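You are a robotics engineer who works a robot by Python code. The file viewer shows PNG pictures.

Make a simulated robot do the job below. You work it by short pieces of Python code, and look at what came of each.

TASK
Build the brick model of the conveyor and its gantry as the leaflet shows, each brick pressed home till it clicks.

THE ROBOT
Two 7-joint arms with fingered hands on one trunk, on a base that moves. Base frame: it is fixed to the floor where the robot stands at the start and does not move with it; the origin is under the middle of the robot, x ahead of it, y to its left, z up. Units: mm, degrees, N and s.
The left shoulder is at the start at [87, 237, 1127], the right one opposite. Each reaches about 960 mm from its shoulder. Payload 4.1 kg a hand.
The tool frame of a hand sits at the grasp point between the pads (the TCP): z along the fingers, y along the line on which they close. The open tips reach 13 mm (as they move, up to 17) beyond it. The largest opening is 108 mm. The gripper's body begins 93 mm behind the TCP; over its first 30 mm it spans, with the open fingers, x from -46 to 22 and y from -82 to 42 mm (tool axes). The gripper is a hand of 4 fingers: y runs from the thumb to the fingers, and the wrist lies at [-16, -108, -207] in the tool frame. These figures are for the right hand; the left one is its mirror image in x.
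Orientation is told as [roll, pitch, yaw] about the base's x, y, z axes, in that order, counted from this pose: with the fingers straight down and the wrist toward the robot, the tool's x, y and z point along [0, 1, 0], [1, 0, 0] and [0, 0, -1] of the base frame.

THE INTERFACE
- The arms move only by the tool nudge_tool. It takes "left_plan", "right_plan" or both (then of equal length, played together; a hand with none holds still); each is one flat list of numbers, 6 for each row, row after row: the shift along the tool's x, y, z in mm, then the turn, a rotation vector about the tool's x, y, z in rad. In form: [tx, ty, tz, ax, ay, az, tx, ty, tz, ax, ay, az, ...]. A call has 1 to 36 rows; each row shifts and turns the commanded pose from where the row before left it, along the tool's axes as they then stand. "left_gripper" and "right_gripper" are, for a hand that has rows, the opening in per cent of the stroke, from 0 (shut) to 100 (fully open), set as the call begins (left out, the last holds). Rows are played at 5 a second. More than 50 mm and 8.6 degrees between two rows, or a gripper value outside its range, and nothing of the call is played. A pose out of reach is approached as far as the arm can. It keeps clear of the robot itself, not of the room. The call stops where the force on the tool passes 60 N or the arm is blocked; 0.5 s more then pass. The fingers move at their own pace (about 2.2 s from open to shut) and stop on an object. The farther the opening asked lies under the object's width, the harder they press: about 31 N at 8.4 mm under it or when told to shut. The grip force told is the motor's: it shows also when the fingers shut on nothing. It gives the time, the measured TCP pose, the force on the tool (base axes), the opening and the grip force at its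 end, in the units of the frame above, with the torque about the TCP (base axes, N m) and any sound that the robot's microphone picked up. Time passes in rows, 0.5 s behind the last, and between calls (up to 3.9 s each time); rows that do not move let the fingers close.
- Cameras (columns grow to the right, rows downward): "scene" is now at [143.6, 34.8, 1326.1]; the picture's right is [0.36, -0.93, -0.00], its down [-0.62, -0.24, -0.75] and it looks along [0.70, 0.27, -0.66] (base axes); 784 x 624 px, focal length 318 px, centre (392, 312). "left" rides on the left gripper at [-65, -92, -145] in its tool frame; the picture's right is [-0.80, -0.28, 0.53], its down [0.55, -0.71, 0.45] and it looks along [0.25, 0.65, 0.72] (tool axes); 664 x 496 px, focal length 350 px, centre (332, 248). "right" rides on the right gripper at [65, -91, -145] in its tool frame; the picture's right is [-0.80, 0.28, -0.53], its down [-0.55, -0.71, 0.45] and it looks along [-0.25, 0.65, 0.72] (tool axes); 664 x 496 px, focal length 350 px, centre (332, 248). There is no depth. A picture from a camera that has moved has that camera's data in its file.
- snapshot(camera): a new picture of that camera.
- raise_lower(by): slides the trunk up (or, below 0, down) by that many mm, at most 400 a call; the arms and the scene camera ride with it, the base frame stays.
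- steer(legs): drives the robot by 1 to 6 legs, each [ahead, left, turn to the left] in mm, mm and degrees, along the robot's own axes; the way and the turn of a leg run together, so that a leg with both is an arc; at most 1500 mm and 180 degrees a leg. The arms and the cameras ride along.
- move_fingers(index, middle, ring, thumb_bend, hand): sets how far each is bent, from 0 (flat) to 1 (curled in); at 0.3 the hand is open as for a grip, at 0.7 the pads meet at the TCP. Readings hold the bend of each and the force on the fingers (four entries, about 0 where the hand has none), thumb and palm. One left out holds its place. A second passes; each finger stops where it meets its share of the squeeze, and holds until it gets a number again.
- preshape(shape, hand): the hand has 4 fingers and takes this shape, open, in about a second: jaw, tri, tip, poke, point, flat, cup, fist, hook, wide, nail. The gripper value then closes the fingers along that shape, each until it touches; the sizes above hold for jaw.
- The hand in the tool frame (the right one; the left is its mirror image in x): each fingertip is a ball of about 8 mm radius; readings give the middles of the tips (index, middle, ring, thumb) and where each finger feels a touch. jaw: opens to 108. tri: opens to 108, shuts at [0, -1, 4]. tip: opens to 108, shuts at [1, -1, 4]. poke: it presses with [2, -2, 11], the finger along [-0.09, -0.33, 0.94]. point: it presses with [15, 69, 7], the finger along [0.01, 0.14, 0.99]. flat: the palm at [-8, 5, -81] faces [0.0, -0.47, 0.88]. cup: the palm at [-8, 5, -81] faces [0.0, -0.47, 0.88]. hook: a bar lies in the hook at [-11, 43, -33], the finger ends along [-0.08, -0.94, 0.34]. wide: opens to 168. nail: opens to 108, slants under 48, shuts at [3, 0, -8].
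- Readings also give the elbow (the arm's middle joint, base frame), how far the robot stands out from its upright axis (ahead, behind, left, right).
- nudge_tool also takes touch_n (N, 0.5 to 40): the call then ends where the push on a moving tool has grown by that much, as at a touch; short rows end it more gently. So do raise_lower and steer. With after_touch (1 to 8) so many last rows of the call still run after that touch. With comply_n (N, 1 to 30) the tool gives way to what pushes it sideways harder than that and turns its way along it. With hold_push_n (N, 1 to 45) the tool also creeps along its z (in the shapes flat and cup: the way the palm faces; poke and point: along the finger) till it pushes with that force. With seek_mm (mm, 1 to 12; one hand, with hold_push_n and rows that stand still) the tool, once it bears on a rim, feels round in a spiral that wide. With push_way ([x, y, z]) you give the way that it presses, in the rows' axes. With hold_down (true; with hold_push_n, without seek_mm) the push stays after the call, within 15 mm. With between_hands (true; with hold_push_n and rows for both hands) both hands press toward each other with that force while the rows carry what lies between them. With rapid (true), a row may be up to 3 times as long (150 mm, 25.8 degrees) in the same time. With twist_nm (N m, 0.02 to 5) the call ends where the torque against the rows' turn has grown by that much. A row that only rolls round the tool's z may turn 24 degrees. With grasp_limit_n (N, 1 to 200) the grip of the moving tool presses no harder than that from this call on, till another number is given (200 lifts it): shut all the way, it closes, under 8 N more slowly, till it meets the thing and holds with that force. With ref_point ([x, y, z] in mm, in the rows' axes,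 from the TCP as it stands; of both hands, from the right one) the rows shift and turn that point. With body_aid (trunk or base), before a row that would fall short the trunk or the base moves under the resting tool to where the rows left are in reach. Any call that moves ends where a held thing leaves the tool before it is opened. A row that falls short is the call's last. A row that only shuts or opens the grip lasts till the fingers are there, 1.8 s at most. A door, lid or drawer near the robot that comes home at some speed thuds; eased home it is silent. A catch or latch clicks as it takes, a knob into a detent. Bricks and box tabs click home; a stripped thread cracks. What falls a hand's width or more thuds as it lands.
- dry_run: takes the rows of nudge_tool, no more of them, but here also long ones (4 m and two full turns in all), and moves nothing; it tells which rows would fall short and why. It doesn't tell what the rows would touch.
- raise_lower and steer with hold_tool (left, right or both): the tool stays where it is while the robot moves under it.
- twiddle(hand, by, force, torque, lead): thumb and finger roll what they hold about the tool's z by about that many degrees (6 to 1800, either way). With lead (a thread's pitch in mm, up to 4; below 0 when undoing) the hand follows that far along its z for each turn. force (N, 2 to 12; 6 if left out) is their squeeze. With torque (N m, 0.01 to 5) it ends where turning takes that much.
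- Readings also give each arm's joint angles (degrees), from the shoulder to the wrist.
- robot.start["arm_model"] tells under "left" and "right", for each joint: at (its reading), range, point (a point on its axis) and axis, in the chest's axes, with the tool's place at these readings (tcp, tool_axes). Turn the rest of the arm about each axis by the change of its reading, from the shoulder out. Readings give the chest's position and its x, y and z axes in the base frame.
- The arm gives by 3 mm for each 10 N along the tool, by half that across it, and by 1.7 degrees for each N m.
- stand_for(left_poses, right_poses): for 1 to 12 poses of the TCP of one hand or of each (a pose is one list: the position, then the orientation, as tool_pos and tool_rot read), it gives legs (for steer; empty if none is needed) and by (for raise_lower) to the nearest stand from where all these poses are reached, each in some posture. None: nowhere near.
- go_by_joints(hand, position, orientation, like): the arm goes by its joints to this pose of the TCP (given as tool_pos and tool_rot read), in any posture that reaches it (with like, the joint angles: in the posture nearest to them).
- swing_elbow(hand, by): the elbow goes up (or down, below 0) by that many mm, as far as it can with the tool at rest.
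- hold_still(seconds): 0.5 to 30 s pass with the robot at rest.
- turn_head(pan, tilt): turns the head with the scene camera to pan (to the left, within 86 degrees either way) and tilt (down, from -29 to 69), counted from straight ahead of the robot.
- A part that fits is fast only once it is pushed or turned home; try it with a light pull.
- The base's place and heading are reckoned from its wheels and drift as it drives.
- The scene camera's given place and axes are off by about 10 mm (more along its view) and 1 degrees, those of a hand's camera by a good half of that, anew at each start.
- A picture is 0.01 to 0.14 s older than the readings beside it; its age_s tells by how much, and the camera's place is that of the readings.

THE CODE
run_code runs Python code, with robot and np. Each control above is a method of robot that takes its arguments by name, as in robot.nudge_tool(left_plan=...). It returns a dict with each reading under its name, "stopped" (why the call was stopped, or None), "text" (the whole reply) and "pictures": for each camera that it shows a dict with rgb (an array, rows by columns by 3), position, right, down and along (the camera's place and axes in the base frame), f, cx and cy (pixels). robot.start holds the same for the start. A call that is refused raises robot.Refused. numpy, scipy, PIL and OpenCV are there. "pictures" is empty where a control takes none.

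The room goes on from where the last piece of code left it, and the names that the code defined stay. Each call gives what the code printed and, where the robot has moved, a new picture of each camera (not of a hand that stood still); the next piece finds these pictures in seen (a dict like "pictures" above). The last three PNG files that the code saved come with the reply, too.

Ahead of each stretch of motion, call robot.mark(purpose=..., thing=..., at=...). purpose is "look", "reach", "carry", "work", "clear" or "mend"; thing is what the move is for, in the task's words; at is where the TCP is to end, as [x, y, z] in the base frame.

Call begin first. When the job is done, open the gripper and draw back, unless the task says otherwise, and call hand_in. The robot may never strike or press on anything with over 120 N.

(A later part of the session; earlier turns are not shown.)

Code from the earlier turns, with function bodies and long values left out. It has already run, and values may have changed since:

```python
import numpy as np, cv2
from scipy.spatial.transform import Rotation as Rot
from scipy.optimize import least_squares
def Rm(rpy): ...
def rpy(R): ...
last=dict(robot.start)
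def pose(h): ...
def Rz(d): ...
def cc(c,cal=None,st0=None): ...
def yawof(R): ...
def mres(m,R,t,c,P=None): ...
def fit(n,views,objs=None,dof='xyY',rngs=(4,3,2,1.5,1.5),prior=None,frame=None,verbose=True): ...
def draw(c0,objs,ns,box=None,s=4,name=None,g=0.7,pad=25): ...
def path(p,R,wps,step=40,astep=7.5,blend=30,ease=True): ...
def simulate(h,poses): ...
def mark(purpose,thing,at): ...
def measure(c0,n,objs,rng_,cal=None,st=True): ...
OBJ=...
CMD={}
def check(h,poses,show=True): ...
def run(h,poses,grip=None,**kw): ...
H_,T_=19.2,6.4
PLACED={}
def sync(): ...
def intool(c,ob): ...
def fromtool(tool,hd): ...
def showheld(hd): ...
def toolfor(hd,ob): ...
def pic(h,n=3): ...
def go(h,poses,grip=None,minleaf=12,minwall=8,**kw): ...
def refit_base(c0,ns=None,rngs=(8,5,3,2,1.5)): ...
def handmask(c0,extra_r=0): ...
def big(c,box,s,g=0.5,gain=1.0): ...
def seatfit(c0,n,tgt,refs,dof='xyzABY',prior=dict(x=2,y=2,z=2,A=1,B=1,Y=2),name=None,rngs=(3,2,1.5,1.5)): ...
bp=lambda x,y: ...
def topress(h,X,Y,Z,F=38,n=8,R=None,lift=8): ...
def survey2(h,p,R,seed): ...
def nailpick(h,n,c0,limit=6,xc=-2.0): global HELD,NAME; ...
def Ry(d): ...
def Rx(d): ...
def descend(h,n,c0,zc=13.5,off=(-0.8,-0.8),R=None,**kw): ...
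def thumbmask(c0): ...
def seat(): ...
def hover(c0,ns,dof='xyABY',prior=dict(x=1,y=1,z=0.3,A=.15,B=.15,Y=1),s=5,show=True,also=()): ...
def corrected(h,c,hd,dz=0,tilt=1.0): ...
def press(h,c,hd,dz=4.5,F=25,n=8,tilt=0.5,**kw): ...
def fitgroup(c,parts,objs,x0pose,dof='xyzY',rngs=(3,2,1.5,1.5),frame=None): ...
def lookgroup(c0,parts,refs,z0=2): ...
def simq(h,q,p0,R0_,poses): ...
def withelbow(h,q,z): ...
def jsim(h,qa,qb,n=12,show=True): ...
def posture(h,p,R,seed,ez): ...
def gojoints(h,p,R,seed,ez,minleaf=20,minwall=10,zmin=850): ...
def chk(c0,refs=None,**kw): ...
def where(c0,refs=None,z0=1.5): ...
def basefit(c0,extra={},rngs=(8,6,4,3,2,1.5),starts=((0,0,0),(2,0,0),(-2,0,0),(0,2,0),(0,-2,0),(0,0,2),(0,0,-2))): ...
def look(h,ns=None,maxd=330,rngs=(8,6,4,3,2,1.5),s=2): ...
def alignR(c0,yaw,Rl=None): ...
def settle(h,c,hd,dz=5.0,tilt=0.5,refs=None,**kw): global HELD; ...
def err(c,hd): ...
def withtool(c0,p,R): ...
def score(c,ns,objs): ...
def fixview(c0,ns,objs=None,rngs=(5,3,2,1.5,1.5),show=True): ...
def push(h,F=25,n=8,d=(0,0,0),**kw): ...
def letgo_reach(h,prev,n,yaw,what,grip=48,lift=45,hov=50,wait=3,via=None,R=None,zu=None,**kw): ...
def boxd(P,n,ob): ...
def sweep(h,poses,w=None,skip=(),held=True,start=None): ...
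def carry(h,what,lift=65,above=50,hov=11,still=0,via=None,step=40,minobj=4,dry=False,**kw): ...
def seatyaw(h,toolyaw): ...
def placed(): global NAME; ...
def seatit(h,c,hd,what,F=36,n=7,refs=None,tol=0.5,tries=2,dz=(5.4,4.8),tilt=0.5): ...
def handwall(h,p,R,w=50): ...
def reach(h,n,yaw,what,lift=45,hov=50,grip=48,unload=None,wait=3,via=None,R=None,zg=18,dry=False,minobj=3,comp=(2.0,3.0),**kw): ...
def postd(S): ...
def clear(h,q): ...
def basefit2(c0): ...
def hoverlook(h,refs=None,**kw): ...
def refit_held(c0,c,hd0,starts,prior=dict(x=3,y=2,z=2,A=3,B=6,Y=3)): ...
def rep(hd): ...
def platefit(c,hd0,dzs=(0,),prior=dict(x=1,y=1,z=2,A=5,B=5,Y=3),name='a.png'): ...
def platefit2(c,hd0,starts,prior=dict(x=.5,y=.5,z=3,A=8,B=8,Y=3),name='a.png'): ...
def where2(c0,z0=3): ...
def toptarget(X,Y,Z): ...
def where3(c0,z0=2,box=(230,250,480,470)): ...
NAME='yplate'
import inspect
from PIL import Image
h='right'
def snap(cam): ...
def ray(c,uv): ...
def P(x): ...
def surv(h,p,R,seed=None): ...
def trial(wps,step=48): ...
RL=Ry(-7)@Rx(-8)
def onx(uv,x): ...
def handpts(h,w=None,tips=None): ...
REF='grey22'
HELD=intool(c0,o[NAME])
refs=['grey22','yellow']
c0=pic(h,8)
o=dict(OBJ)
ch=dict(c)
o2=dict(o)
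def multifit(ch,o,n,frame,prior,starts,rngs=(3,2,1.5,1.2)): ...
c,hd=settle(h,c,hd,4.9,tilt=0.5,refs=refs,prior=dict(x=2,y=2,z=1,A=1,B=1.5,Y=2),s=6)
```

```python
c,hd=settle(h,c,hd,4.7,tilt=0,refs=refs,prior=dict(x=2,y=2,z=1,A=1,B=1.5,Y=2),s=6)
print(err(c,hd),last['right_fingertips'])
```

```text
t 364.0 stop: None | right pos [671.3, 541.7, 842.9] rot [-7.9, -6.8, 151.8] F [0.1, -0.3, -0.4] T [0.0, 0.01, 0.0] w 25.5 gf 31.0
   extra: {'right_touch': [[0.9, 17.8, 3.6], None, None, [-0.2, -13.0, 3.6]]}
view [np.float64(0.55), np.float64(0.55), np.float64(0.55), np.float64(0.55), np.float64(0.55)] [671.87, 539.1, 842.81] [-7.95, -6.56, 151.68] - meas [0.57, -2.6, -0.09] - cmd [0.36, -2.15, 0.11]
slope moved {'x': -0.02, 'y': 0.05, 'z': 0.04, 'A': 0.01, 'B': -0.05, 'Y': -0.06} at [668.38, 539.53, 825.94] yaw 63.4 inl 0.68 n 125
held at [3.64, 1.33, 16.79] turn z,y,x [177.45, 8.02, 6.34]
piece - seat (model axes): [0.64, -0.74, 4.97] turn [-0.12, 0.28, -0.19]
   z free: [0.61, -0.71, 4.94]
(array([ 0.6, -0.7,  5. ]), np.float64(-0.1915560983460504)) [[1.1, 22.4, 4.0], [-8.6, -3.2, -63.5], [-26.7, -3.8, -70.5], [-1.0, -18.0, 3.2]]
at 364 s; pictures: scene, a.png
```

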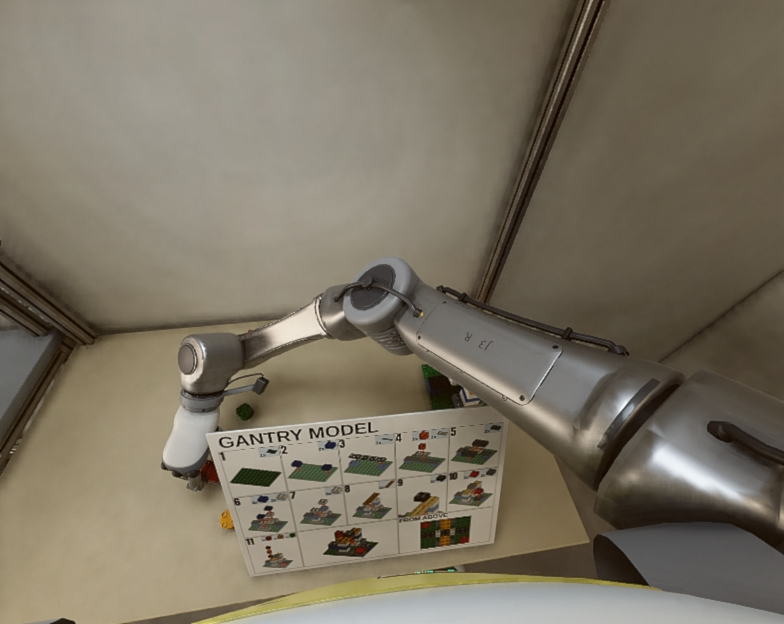

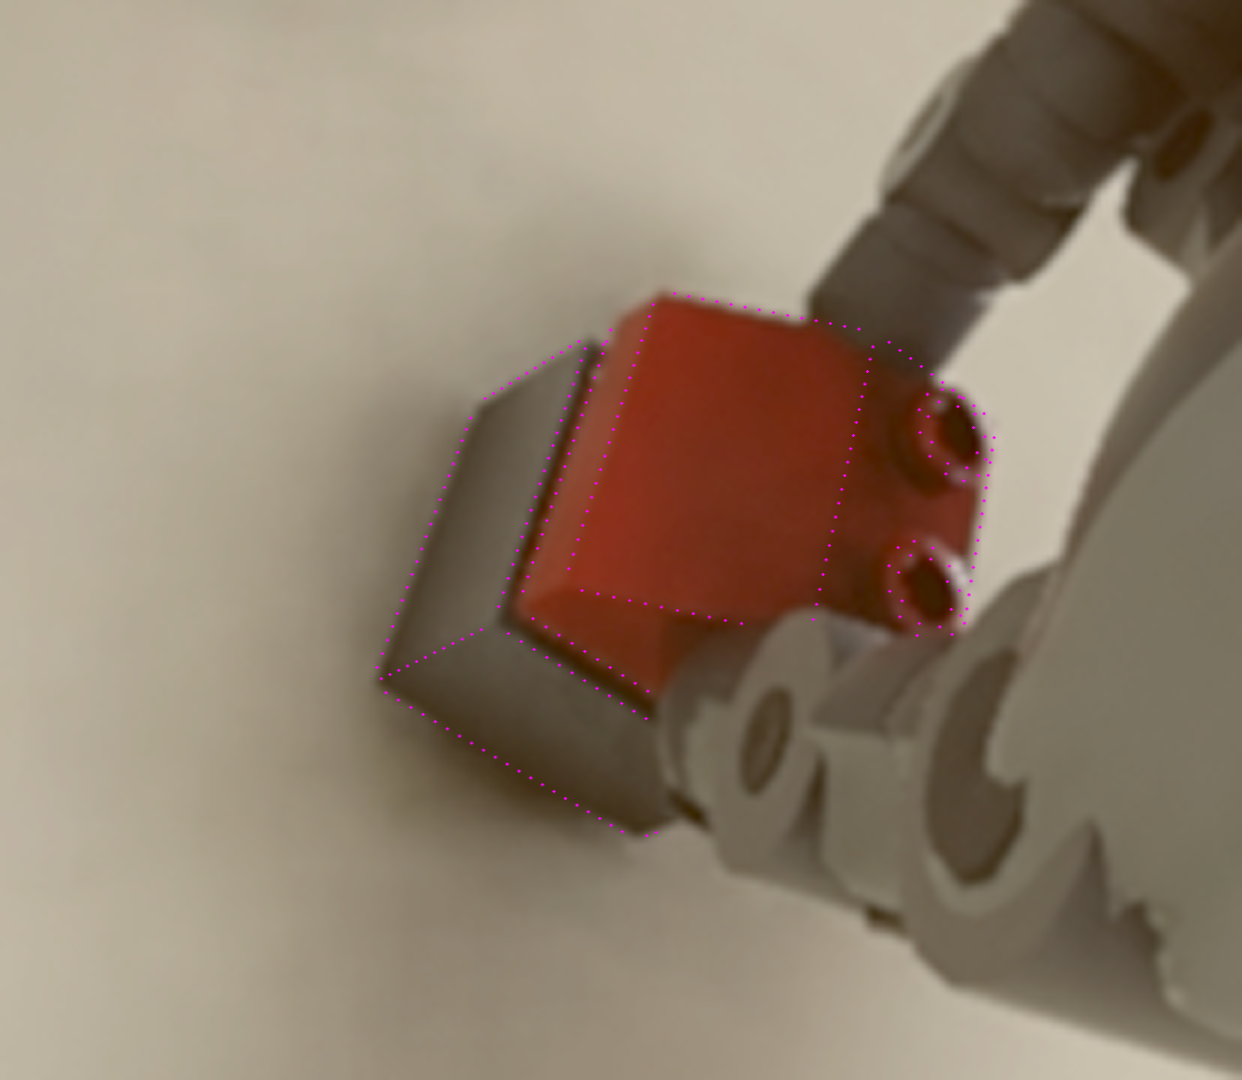

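```python
HELD=hd;e,a=err(c,hd);d=-(OBJ[REF][0]@np.r_[e[:2],0])*0.55
p0,R0=CMD[h];last.pop('heard',None);PC0=p0+d
r=run(h,[(p0+d+[0,0,-z],R0) for z in(2.5,6,11,16,20,20)])
c0=pic(h,8);print(r['right_finger forces'],r['right_fingertips'])
def wherex(c0,refs,z0=1.5,box=(245,265,385,395)):
    Rt,tt=seat();o=dict(OBJ);o[NAME]=(Rt,tt+[0,0,z0])
    c=fixview(c0,refs,objs=o);ch=dict(c);ch['mask']=thumbmask(c0)
    for dof in('z','xyzY','zAB'):
        o2=dict(o);x=fitgroup(ch,[(NAME,0,0)],o2,(Rt,tt+[0,0,z0]),dof=dof,rngs=(4,3,2,1.5));v=x[0].copy();v[dof.index('z')]+=z0;print('  ',dof,v.round(2).tolist(),'cost %.3f'%(x[1]/x[2]))
    o[NAME]=(Rt,tt);draw(ch,o,[NAME]+list(refs),box=box,s=8,name='a.png',g=0.6);showheld(intool(c,o[NAME]));return ch
ch=wherex(c0,refs)
```

```text
t 365.7 stop: None | right pos [674.7, 541.8, 833.6] rot [-8.0, -7.0, 151.8] F [4.1, -4.7, 32.6] T [0.05, -0.02, 0.09] w 29.1 gf 31.6
   extra: {'right_touch': [[-0.1, 19.5, 2.7], None, None, [-0.7, -11.9, 2.4]], 'heard': 'click'}
[30.6, 0.0, 0.0, 0.0, 36.1, 0.0] [[-1.1, 23.6, 2.8], [-8.6, -3.2, -63.5], [-26.7, -3.8, -70.5], [-0.1, -17.3, 1.5]]
view [np.float64(0.51), np.float64(0.51), np.float64(0.51)] [672.72, 540.06, 833.87] [-7.99, -6.84, 151.99] - meas [-1.98, -1.74, 0.27] - cmd [1.34, -1.71, 11.18]
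   z [0.1] cost 0.029
   xyzY [-0.59, 0.79, -0.69, -0.15] cost 0.028
   zAB [-0.11, -1.29, -0.51] cost 0.028
held at [3.62, 2.67, 12.94] turn z,y,x [177.48, 7.94, 6.9]
at 366 s; pictures: scene, right, a.png
```

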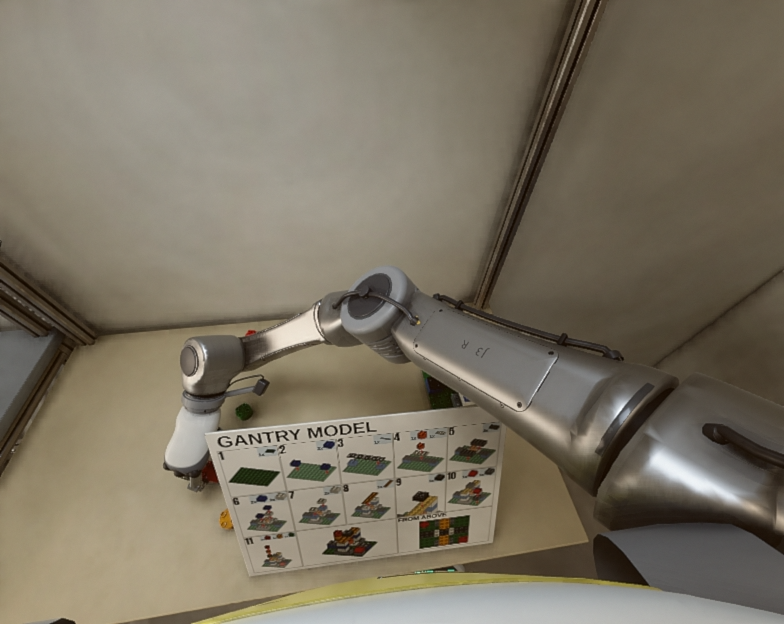

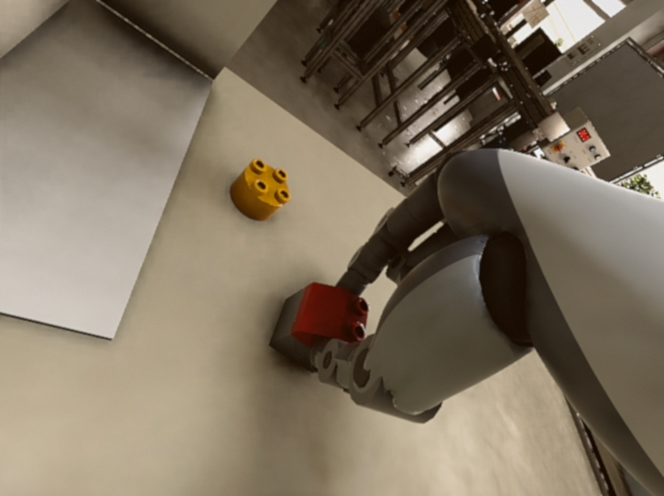

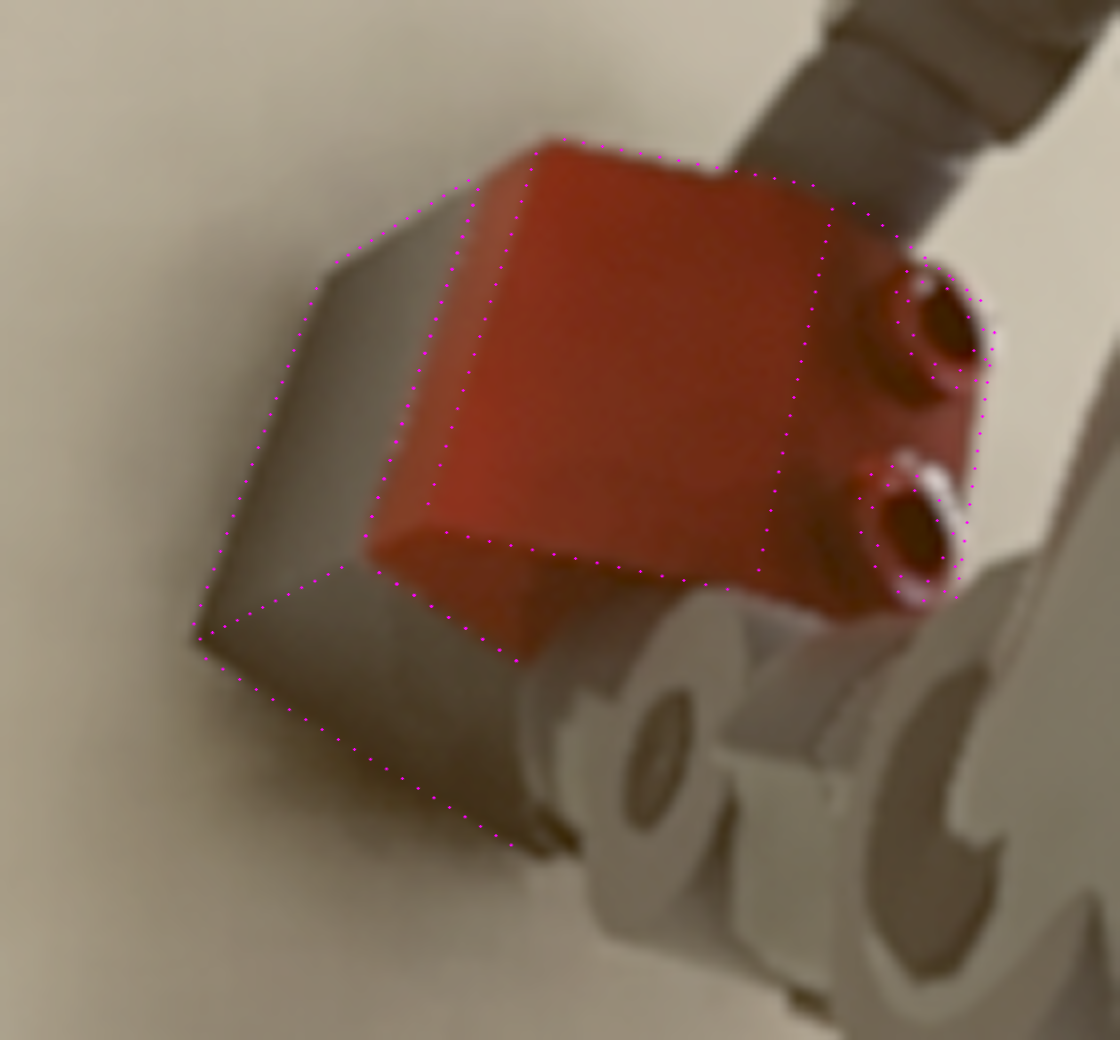

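```python
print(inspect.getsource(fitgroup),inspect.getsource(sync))
Rt_,tt_=seat();g=(Rt_,OBJ['grey22'][1].copy());HELD=intool(ch,g);HELD=(HELD[0],HELD[1]+[0,-0.5,1.5]);showheld(HELD)
del OBJ['grey22'];NAME='grey22';STACK=[('grey22',0,0),('slope',H_,0)];REF='base';TGT=(-48,-64,0,0)
pp,Rp=toolfor(HELD,seat());print(pp,rpy(Rp))
p0,R0=CMD[h];pm=pose(h)[0];q=np.r_[p0[:2]+[1.0,-0.5],pm[2]+2]
out=OBJ['base'][0]@np.array([0,-1.,0])
wps=[(q+[4,0,55],R0),(np.array([770,340,935.]),Rm([0,0,122])@RL),(np.array([705,50,972.]),Rm([0,0,90])@RL),(np.r_[(pp+out*16)[:2],968],Rp),(pp+out*12+[0,0,45],Rp),(pp+out*7+[0,0,15],Rp)]
poses=[(q,R0)]+path(q,R0,wps,step=42,blend=28)
for x,(p,R) in zip(simulate(h,poses),poses):print(p.round(),rpy(R).round(),x[0],'leaf %.0f(%d) wall %.0f'%x[1:4],'elbow',x[5].round(),x[6].round())
sweep(h,poses,start=(q,R0));check(h,poses)
sweep(h,[(pp+[0,0,6],Rp)],start=(pp+[0,0,7],Rp),held=False,skip=('base',));sweep(h,[(pp-[0,0,3],Rp)],start=(pp-[0,0,2],Rp),held=False,skip=('base',),w=38)
```

```text
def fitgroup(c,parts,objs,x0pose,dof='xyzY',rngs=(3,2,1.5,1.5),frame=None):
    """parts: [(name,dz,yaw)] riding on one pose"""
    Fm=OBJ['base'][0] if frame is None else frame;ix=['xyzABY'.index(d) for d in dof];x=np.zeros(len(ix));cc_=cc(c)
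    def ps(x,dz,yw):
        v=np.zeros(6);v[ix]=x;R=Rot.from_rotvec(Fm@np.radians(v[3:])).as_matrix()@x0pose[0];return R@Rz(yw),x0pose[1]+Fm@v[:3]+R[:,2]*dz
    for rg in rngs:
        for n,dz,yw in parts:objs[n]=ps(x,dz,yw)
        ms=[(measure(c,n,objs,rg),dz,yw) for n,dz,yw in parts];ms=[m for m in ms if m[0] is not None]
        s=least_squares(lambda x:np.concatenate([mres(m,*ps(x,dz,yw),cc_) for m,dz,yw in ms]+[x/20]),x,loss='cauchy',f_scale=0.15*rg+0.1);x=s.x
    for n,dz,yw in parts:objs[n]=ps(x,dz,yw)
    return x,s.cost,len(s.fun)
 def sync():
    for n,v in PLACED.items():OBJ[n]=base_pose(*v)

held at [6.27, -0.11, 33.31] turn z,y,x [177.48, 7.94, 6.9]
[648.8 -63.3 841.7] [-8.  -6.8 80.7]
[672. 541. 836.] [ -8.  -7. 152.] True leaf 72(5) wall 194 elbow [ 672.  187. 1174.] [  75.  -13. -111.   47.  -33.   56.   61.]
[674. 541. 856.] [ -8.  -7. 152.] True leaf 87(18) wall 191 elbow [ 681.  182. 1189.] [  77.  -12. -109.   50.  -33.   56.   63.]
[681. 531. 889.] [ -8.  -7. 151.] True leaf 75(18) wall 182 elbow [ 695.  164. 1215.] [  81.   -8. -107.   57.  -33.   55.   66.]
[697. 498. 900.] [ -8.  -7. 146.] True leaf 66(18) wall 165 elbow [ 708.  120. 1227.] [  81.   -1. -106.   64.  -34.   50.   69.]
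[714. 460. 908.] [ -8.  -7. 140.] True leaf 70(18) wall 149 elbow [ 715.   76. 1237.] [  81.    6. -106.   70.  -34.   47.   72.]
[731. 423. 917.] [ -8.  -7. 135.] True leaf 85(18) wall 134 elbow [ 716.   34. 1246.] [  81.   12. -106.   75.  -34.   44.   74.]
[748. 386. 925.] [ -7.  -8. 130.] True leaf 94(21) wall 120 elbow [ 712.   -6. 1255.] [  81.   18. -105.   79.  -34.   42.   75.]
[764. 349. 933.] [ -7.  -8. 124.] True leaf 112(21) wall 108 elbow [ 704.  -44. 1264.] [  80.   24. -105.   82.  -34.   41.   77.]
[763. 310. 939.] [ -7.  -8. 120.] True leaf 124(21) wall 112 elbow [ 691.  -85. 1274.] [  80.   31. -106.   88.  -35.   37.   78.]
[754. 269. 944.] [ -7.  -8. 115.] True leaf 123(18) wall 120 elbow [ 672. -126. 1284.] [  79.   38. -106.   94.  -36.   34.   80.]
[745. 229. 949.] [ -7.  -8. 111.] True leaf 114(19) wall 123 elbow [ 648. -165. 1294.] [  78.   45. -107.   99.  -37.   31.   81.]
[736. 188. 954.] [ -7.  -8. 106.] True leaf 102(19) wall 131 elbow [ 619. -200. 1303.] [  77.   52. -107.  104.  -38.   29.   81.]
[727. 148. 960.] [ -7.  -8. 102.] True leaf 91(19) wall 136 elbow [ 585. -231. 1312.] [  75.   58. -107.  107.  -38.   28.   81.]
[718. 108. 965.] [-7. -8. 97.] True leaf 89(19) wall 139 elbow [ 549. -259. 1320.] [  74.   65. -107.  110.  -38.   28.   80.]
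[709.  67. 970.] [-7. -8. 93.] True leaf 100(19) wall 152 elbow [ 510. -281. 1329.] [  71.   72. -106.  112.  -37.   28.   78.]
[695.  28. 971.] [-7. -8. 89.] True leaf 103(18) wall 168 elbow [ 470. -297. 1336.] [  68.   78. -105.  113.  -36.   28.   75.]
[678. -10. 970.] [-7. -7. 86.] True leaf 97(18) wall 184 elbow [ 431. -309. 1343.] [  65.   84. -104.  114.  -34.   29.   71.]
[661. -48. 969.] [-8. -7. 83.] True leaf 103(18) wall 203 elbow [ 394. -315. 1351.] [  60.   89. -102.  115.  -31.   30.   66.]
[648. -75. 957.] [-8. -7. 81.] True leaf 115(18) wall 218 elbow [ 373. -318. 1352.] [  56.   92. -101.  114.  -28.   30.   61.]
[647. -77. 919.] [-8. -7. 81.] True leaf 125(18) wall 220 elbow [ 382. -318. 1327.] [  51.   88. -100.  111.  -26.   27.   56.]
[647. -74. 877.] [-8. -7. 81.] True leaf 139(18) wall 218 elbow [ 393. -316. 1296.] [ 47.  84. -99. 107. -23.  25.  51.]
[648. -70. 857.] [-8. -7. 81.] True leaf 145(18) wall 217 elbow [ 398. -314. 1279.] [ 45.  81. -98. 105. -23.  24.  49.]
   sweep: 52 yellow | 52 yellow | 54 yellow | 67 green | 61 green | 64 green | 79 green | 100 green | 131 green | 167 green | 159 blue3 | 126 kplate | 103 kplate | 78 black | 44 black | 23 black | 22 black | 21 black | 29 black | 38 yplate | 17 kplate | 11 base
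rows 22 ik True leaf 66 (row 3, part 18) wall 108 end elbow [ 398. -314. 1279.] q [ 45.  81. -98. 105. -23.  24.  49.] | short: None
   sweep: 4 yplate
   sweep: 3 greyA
at 366 s; pictures: scene
```

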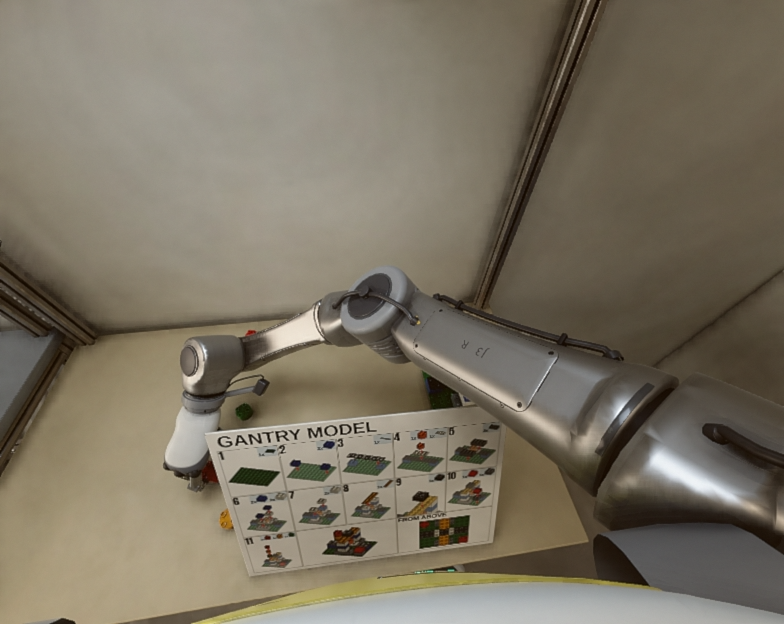

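```python
mark('carry','grey 2x2 brick with the red slope',pp)
go(h,poses,minleaf=40)
def stackpose(tool,hd):
    R,t=fromtool(tool,hd);return {n:(R@Rz(yw),t+R[:,2]*dz) for n,dz,yw in STACK}
def fitstack(ch,o,pose0,frame,prior,rngs=(3,2,1.5,1.5),zc=25):
    cc_=cc(ch);x=np.zeros(6);pr=np.array(prior,float)
    def ps(x,dz,yw):
        R=Rot.from_rotvec(frame@np.radians(x[3:])).as_matrix()@pose0[0];t=pose0[1]+frame@x[:3]+(pose0[0][:,2]-R[:,2])*zc;return R@Rz(yw),t+R[:,2]*dz
    for rg in rngs:
        for n,dz,yw in STACK:o[n]=ps(x,dz,yw)
        ms=[(measure(ch,n,o,rg),dz,yw) for n,dz,yw in STACK];ms=[m for m in ms if m[0] is not None and len(m[0]['w'])]
        x=least_squares(lambda x:np.concatenate([mres(m,*ps(x,dz,yw),cc_) for m,dz,yw in ms]+[x/pr]),x,loss='cauchy',f_scale=0.15*rg+0.1).x
    for n,dz,yw in STACK:o[n]=ps(x,dz,yw)
    rr=np.concatenate([mres(m,*ps(x,dz,yw),cc_)/m['w'] for m,dz,yw in ms]);q=(np.abs(rr)<0.6).sum()/sum(m['nvis'] for m,_,_ in ms)
    print('stack moved',x.round(2).tolist(),'inl %.2f'%q,len(rr));return ps(x,0,0)
def chk2(c0,refs=None,prior=(2,2,1,1,1.5,2),rngs=(3,2,1.5,1.5),box=(190,240,400,440),s=5):
    refs=refs or ['base']+list(PLACED);o=dict(OBJ);o.update(stackpose(c0['tool'],HELD))
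    c=fixview(c0,refs,objs=o);o.update(stackpose(c['tool'],HELD));ch=dict(c);ch['mask']=thumbmask(c0)
    g=fitstack(ch,o,fromtool(c['tool'],HELD),c['tool'][1],prior,rngs,zc=STACK[-1][1]+8);hd=intool(c,g);showheld(hd)
    Rt,tt=seat();Rb=OBJ[REF][0];print('piece - seat:',(Rb.T@(g[1]-tt)).round(2).tolist(),'turn',(Rb.T@np.degrees(Rot.from_matrix(g[0]@Rt.T).as_rotvec())).round(2).tolist())
    draw(ch,o,[x[0] for x in STACK]+list(refs),box=box,s=s,name='a.png',g=0.6);return c,hd
c0=pic(h,8);basefit(c0,extra=stackpose(c0['tool'],HELD));refit_base(c0,rngs=(3,2,1.5,1.5))
c,hd=chk2(c0,rngs=(5,4,3,2,1.5,1.5),prior=(3,3,2,2,3,3));print(last['right_finger forces'],last['right_fingertips'])
```

```text
rows 22 ik True leaf 66 (row 3, part 18) wall 108 end elbow [ 398. -314. 1279.] q [ 45.  81. -98. 105. -23.  24.  49.] | short: None
t 370.6 stop: None | right pos [647.2, -71.3, 855.1] rot [-7.7, -7.0, 81.1] F [-0.8, -0.9, -0.1] T [-0.01, 0.04, 0.04] w 27.5 gf 31.1
   extra: {'right_touch': [[0.5, 19.5, 3.4], None, None, [-0.3, -12.8, 1.6]]}
   real clear [144.  18. 220.] elbow [393.9, -314.1, 1277.2] q [42.9, 81.5, -96.3, 105.1, -24.2, 25.5, 50.2]
basefit inl 0.73 [0.74, 0.91, -0.2]
base moved [-0.29, -1.36, 0.0] turn -0.08 now [704.4  -2.6 801.8] -7.99
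view [np.float64(0.65), np.float64(0.64), np.float64(0.64), np.float64(0.64), np.float64(0.64)] [646.62, -71.56, 854.7] [-7.84, -7.15, 80.92] - meas [-0.58, -0.26, -0.4] - cmd [-1.2, -1.37, -2.01]
stack moved [-0.03, 0.51, 0.11, -0.21, -0.85, 1.49] inl 0.76 200
held at [5.93, 0.59, 33.49] turn z,y,x [179.07, 7.27, 6.48]
piece - seat: [-0.89, -7.48, 12.98] turn [0.72, -0.54, -1.05]
[27.9, 0.0, 0.1, 0.1, 28.0, 0.0] [[0.2, 24.4, 4.1], [-8.6, -3.2, -63.5], [-26.7, -3.8, -70.5], [-0.1, -17.3, 1.5]]
at 371 s; pictures: scene, right, a.png
```

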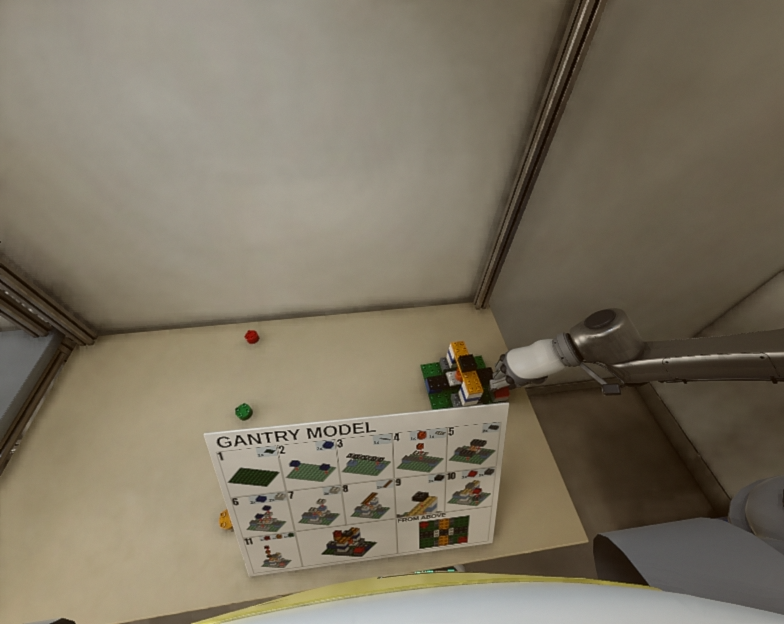

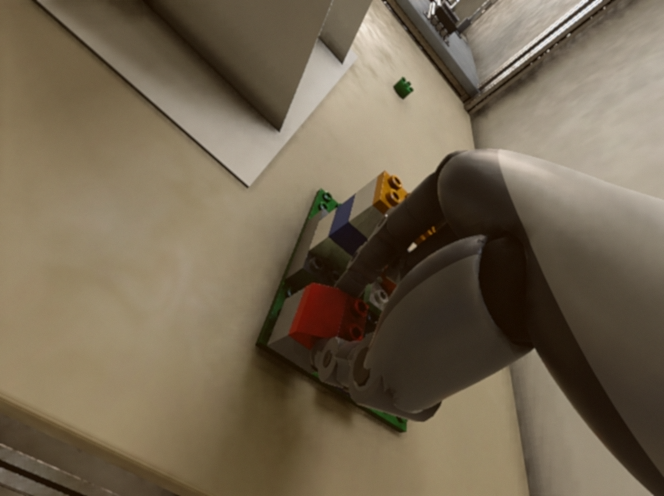

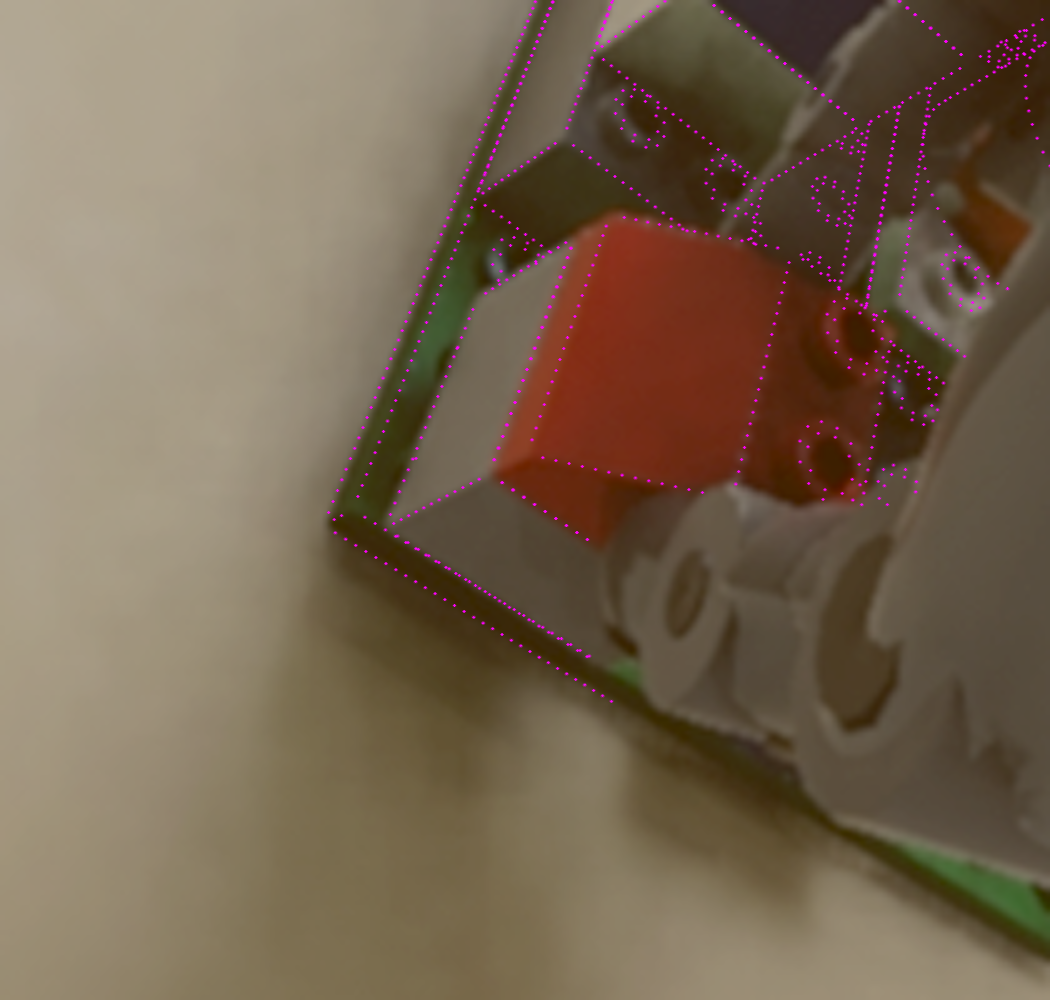

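```python
def settle2(h,c,hd,dz,tilt=0.5,gain=1.0,**kw):
    global HELD
    HELD=hd;p,R=corrected(h,c,hd,dz,tilt=tilt);p0=CMD[h][0];p[:2]=p0[:2]+(p-p0)[:2]*gain;run(h,[(p,R)]);return chk2(pic(h,8),**kw)
mark('work','grey 2x2 brick with the red slope',toolfor(hd,seat())[0])
c,hd=settle2(h,c,hd,5.6,tilt=0.8,prior=(1,1,1,.4,.6,1))
Ro,to=hd
for i in(0,3):print((Ro.T@(np.array(last['right_fingertips'][i])-to)).round(1))
cs=pic('scene',10);Image.fromarray(big(cs,(450,340,540,415),12,0.7,1.1)).save('b.png')
```

```text
t 371.3 stop: None | right pos [648.7, -63.2, 848.2] rot [-7.6, -6.1, 81.8] F [-0.4, 0.4, -1.0] T [0.0, 0.01, -0.02] w 27.5 gf 31.4
   extra: {'right_touch': [[0.3, 20.1, 2.6], None, None, [0.1, -12.0, 2.5]]}
view [np.float64(0.61), np.float64(0.61), np.float64(0.61), np.float64(0.61), np.float64(0.61)] [649.17, -63.22, 847.33] [-7.69, -6.21, 81.6] - meas [0.47, -0.02, -0.87] - cmd [-0.96, -0.63, -2.04]
stack moved [-0.02, 0.02, 0.02, -0.08, -0.03, 0.0] inl 0.80 198
held at [5.9, 0.65, 33.52] turn z,y,x [179.08, 7.23, 6.4]
piece - seat: [0.36, 0.62, 5.52] turn [-0.14, -0.41, -0.34]
[ 2.  20.3 32.3]
[  1.8 -21.4  30.3]
at 371 s; pictures: scene, right, a.png, b.png
```

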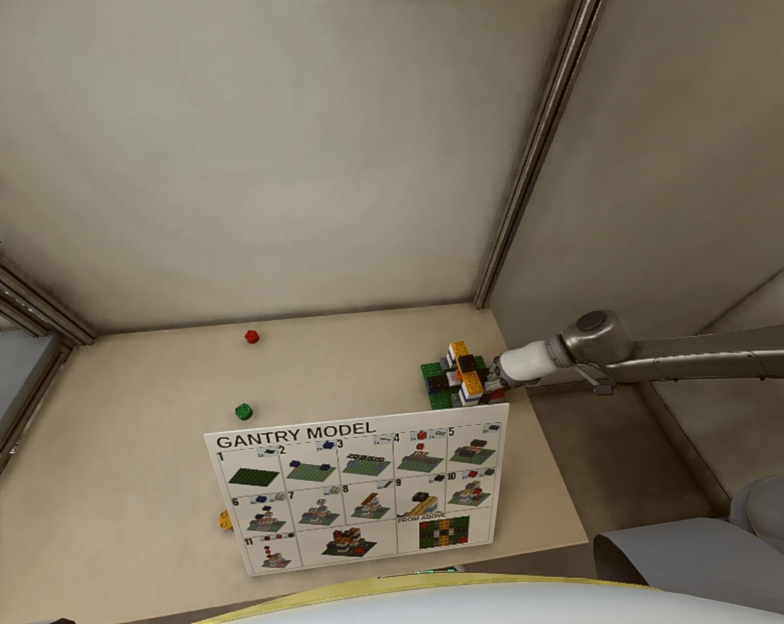

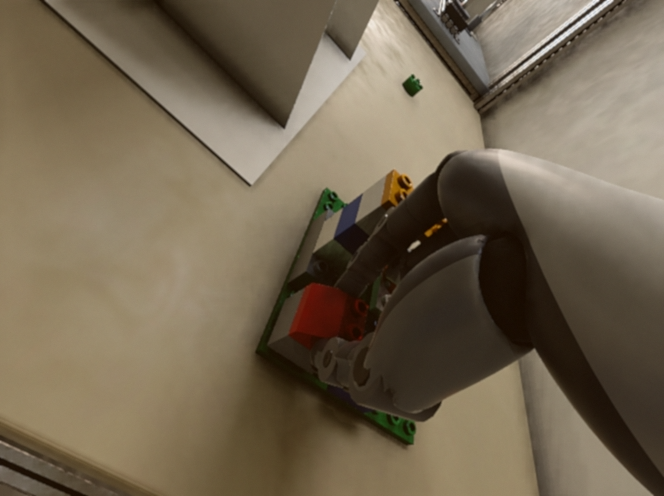

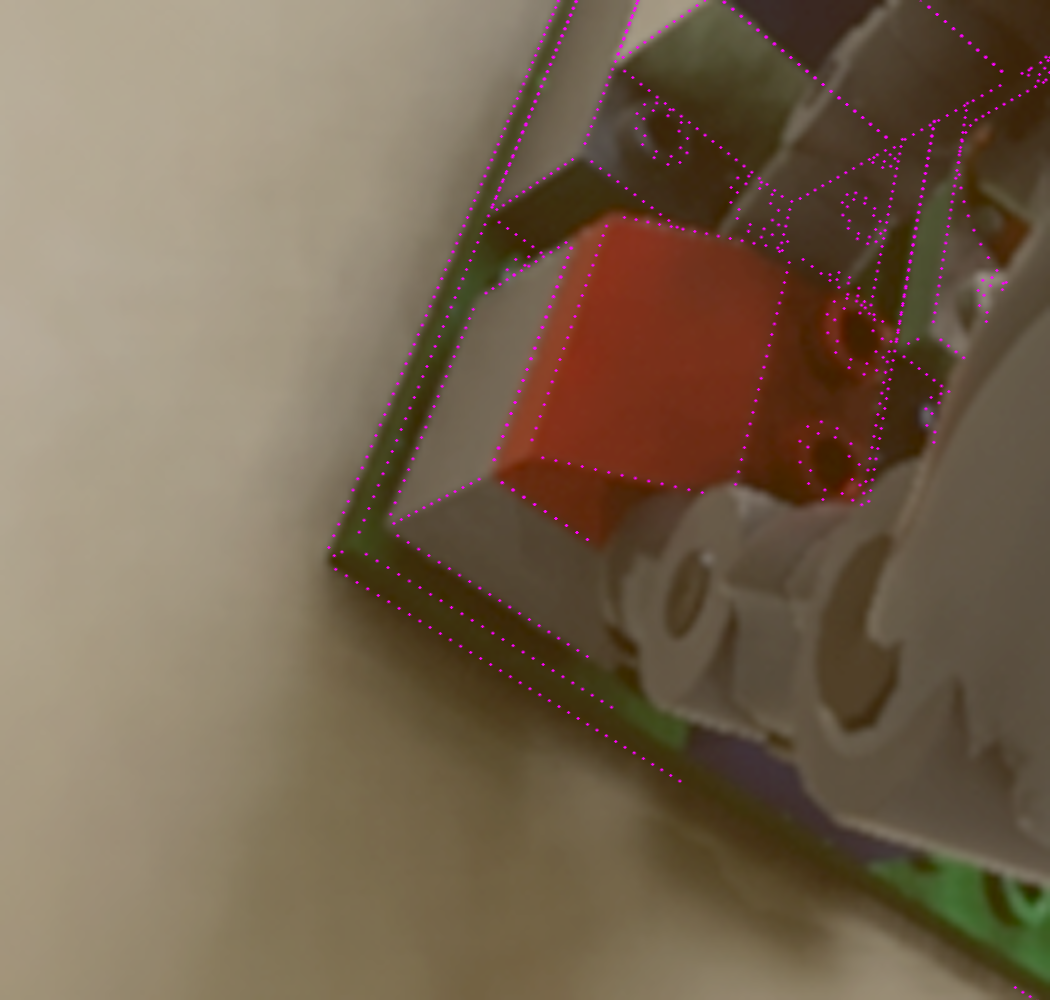

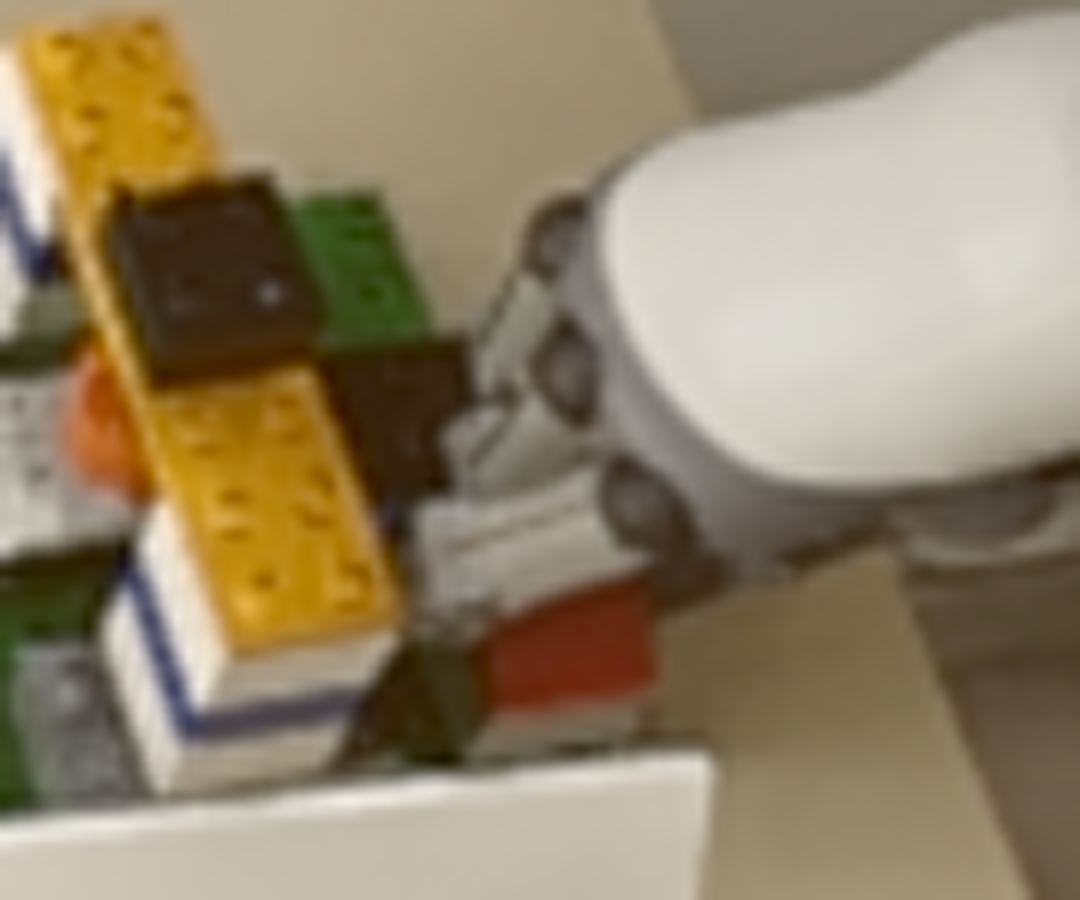

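```python
HELD=hd;e,a=err(c,hd);d=-(OBJ[REF][0]@np.r_[e[:2],0])*0.8
p0,R0=CMD[h];last.pop('heard',None);PC0=p0+d
r=run(h,[(p0+d+[0,0,-z],R0) for z in(2.5,6,11,16,20.5,20.5)])
c0=pic(h,8);print(r['right_finger forces'],r['right_fingertips'])
def where_s(c0,refs=None,z0=1.5,box=(220,240,400,420)):
    refs=refs or ['base']+list(PLACED);Rt,tt=seat();o=dict(OBJ)
    for n,dz,yw in STACK:o[n]=(Rt@Rz(yw),tt+[0,0,z0+dz])
    c=fixview(c0,refs,objs=o);ch=dict(c);ch['mask']=thumbmask(c0)
    for dof in('z','xyzY','zAB'):
        o2=dict(o);x=fitgroup(ch,STACK,o2,(Rt,tt+[0,0,z0]),dof=dof,rngs=(4,3,2,1.5));v=x[0].copy();v[dof.index('z')]+=z0;print('  ',dof,v.round(2).tolist(),'cost %.3f'%(x[1]/x[2]))
    for n,dz,yw in STACK:o[n]=(Rt@Rz(yw),tt+[0,0,dz])
    draw(ch,o,[x[0] for x in STACK]+list(refs),box=box,s=6,name='a.png',g=0.6);showheld(intool(c,(Rt,tt)));return ch
ch=where_s(c0)
```

```text
t 373.0 stop: None | right pos [649.2, -64.5, 839.4] rot [-7.7, -6.3, 81.8] F [-4.1, -1.9, 27.9] T [0.03, 0.0, 0.07] w 28.6 gf 30.9
   extra: {'right_touch': [[-0.3, 19.7, 3.1], None, None, [0.1, -10.9, 1.4]], 'heard': 'click'}
[30.4, 0.0, 0.0, 0.0, 33.6, 0.0] [[0.2, 24.4, 4.1], [-8.6, -3.2, -63.5], [-26.7, -3.8, -70.5], [0.1, -16.2, 1.5]]
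view [np.float64(0.64), np.float64(0.64), np.float64(0.64)] [649.01, -64.32, 839.89] [-7.85, -6.39, 81.59] - meas [-0.19, 0.18, 0.49] - cmd [-0.77, -1.28, 11.02]
   z [-0.15] cost 0.018
   xyzY [-0.29, -0.35, 0.29, -0.27] cost 0.016
   zAB [0.2, 0.24, -0.56] cost 0.015
held at [6.09, 1.24, 31.62] turn z,y,x [178.69, 7.8, 6.45]
at 373 s; pictures: scene, right, a.png
```

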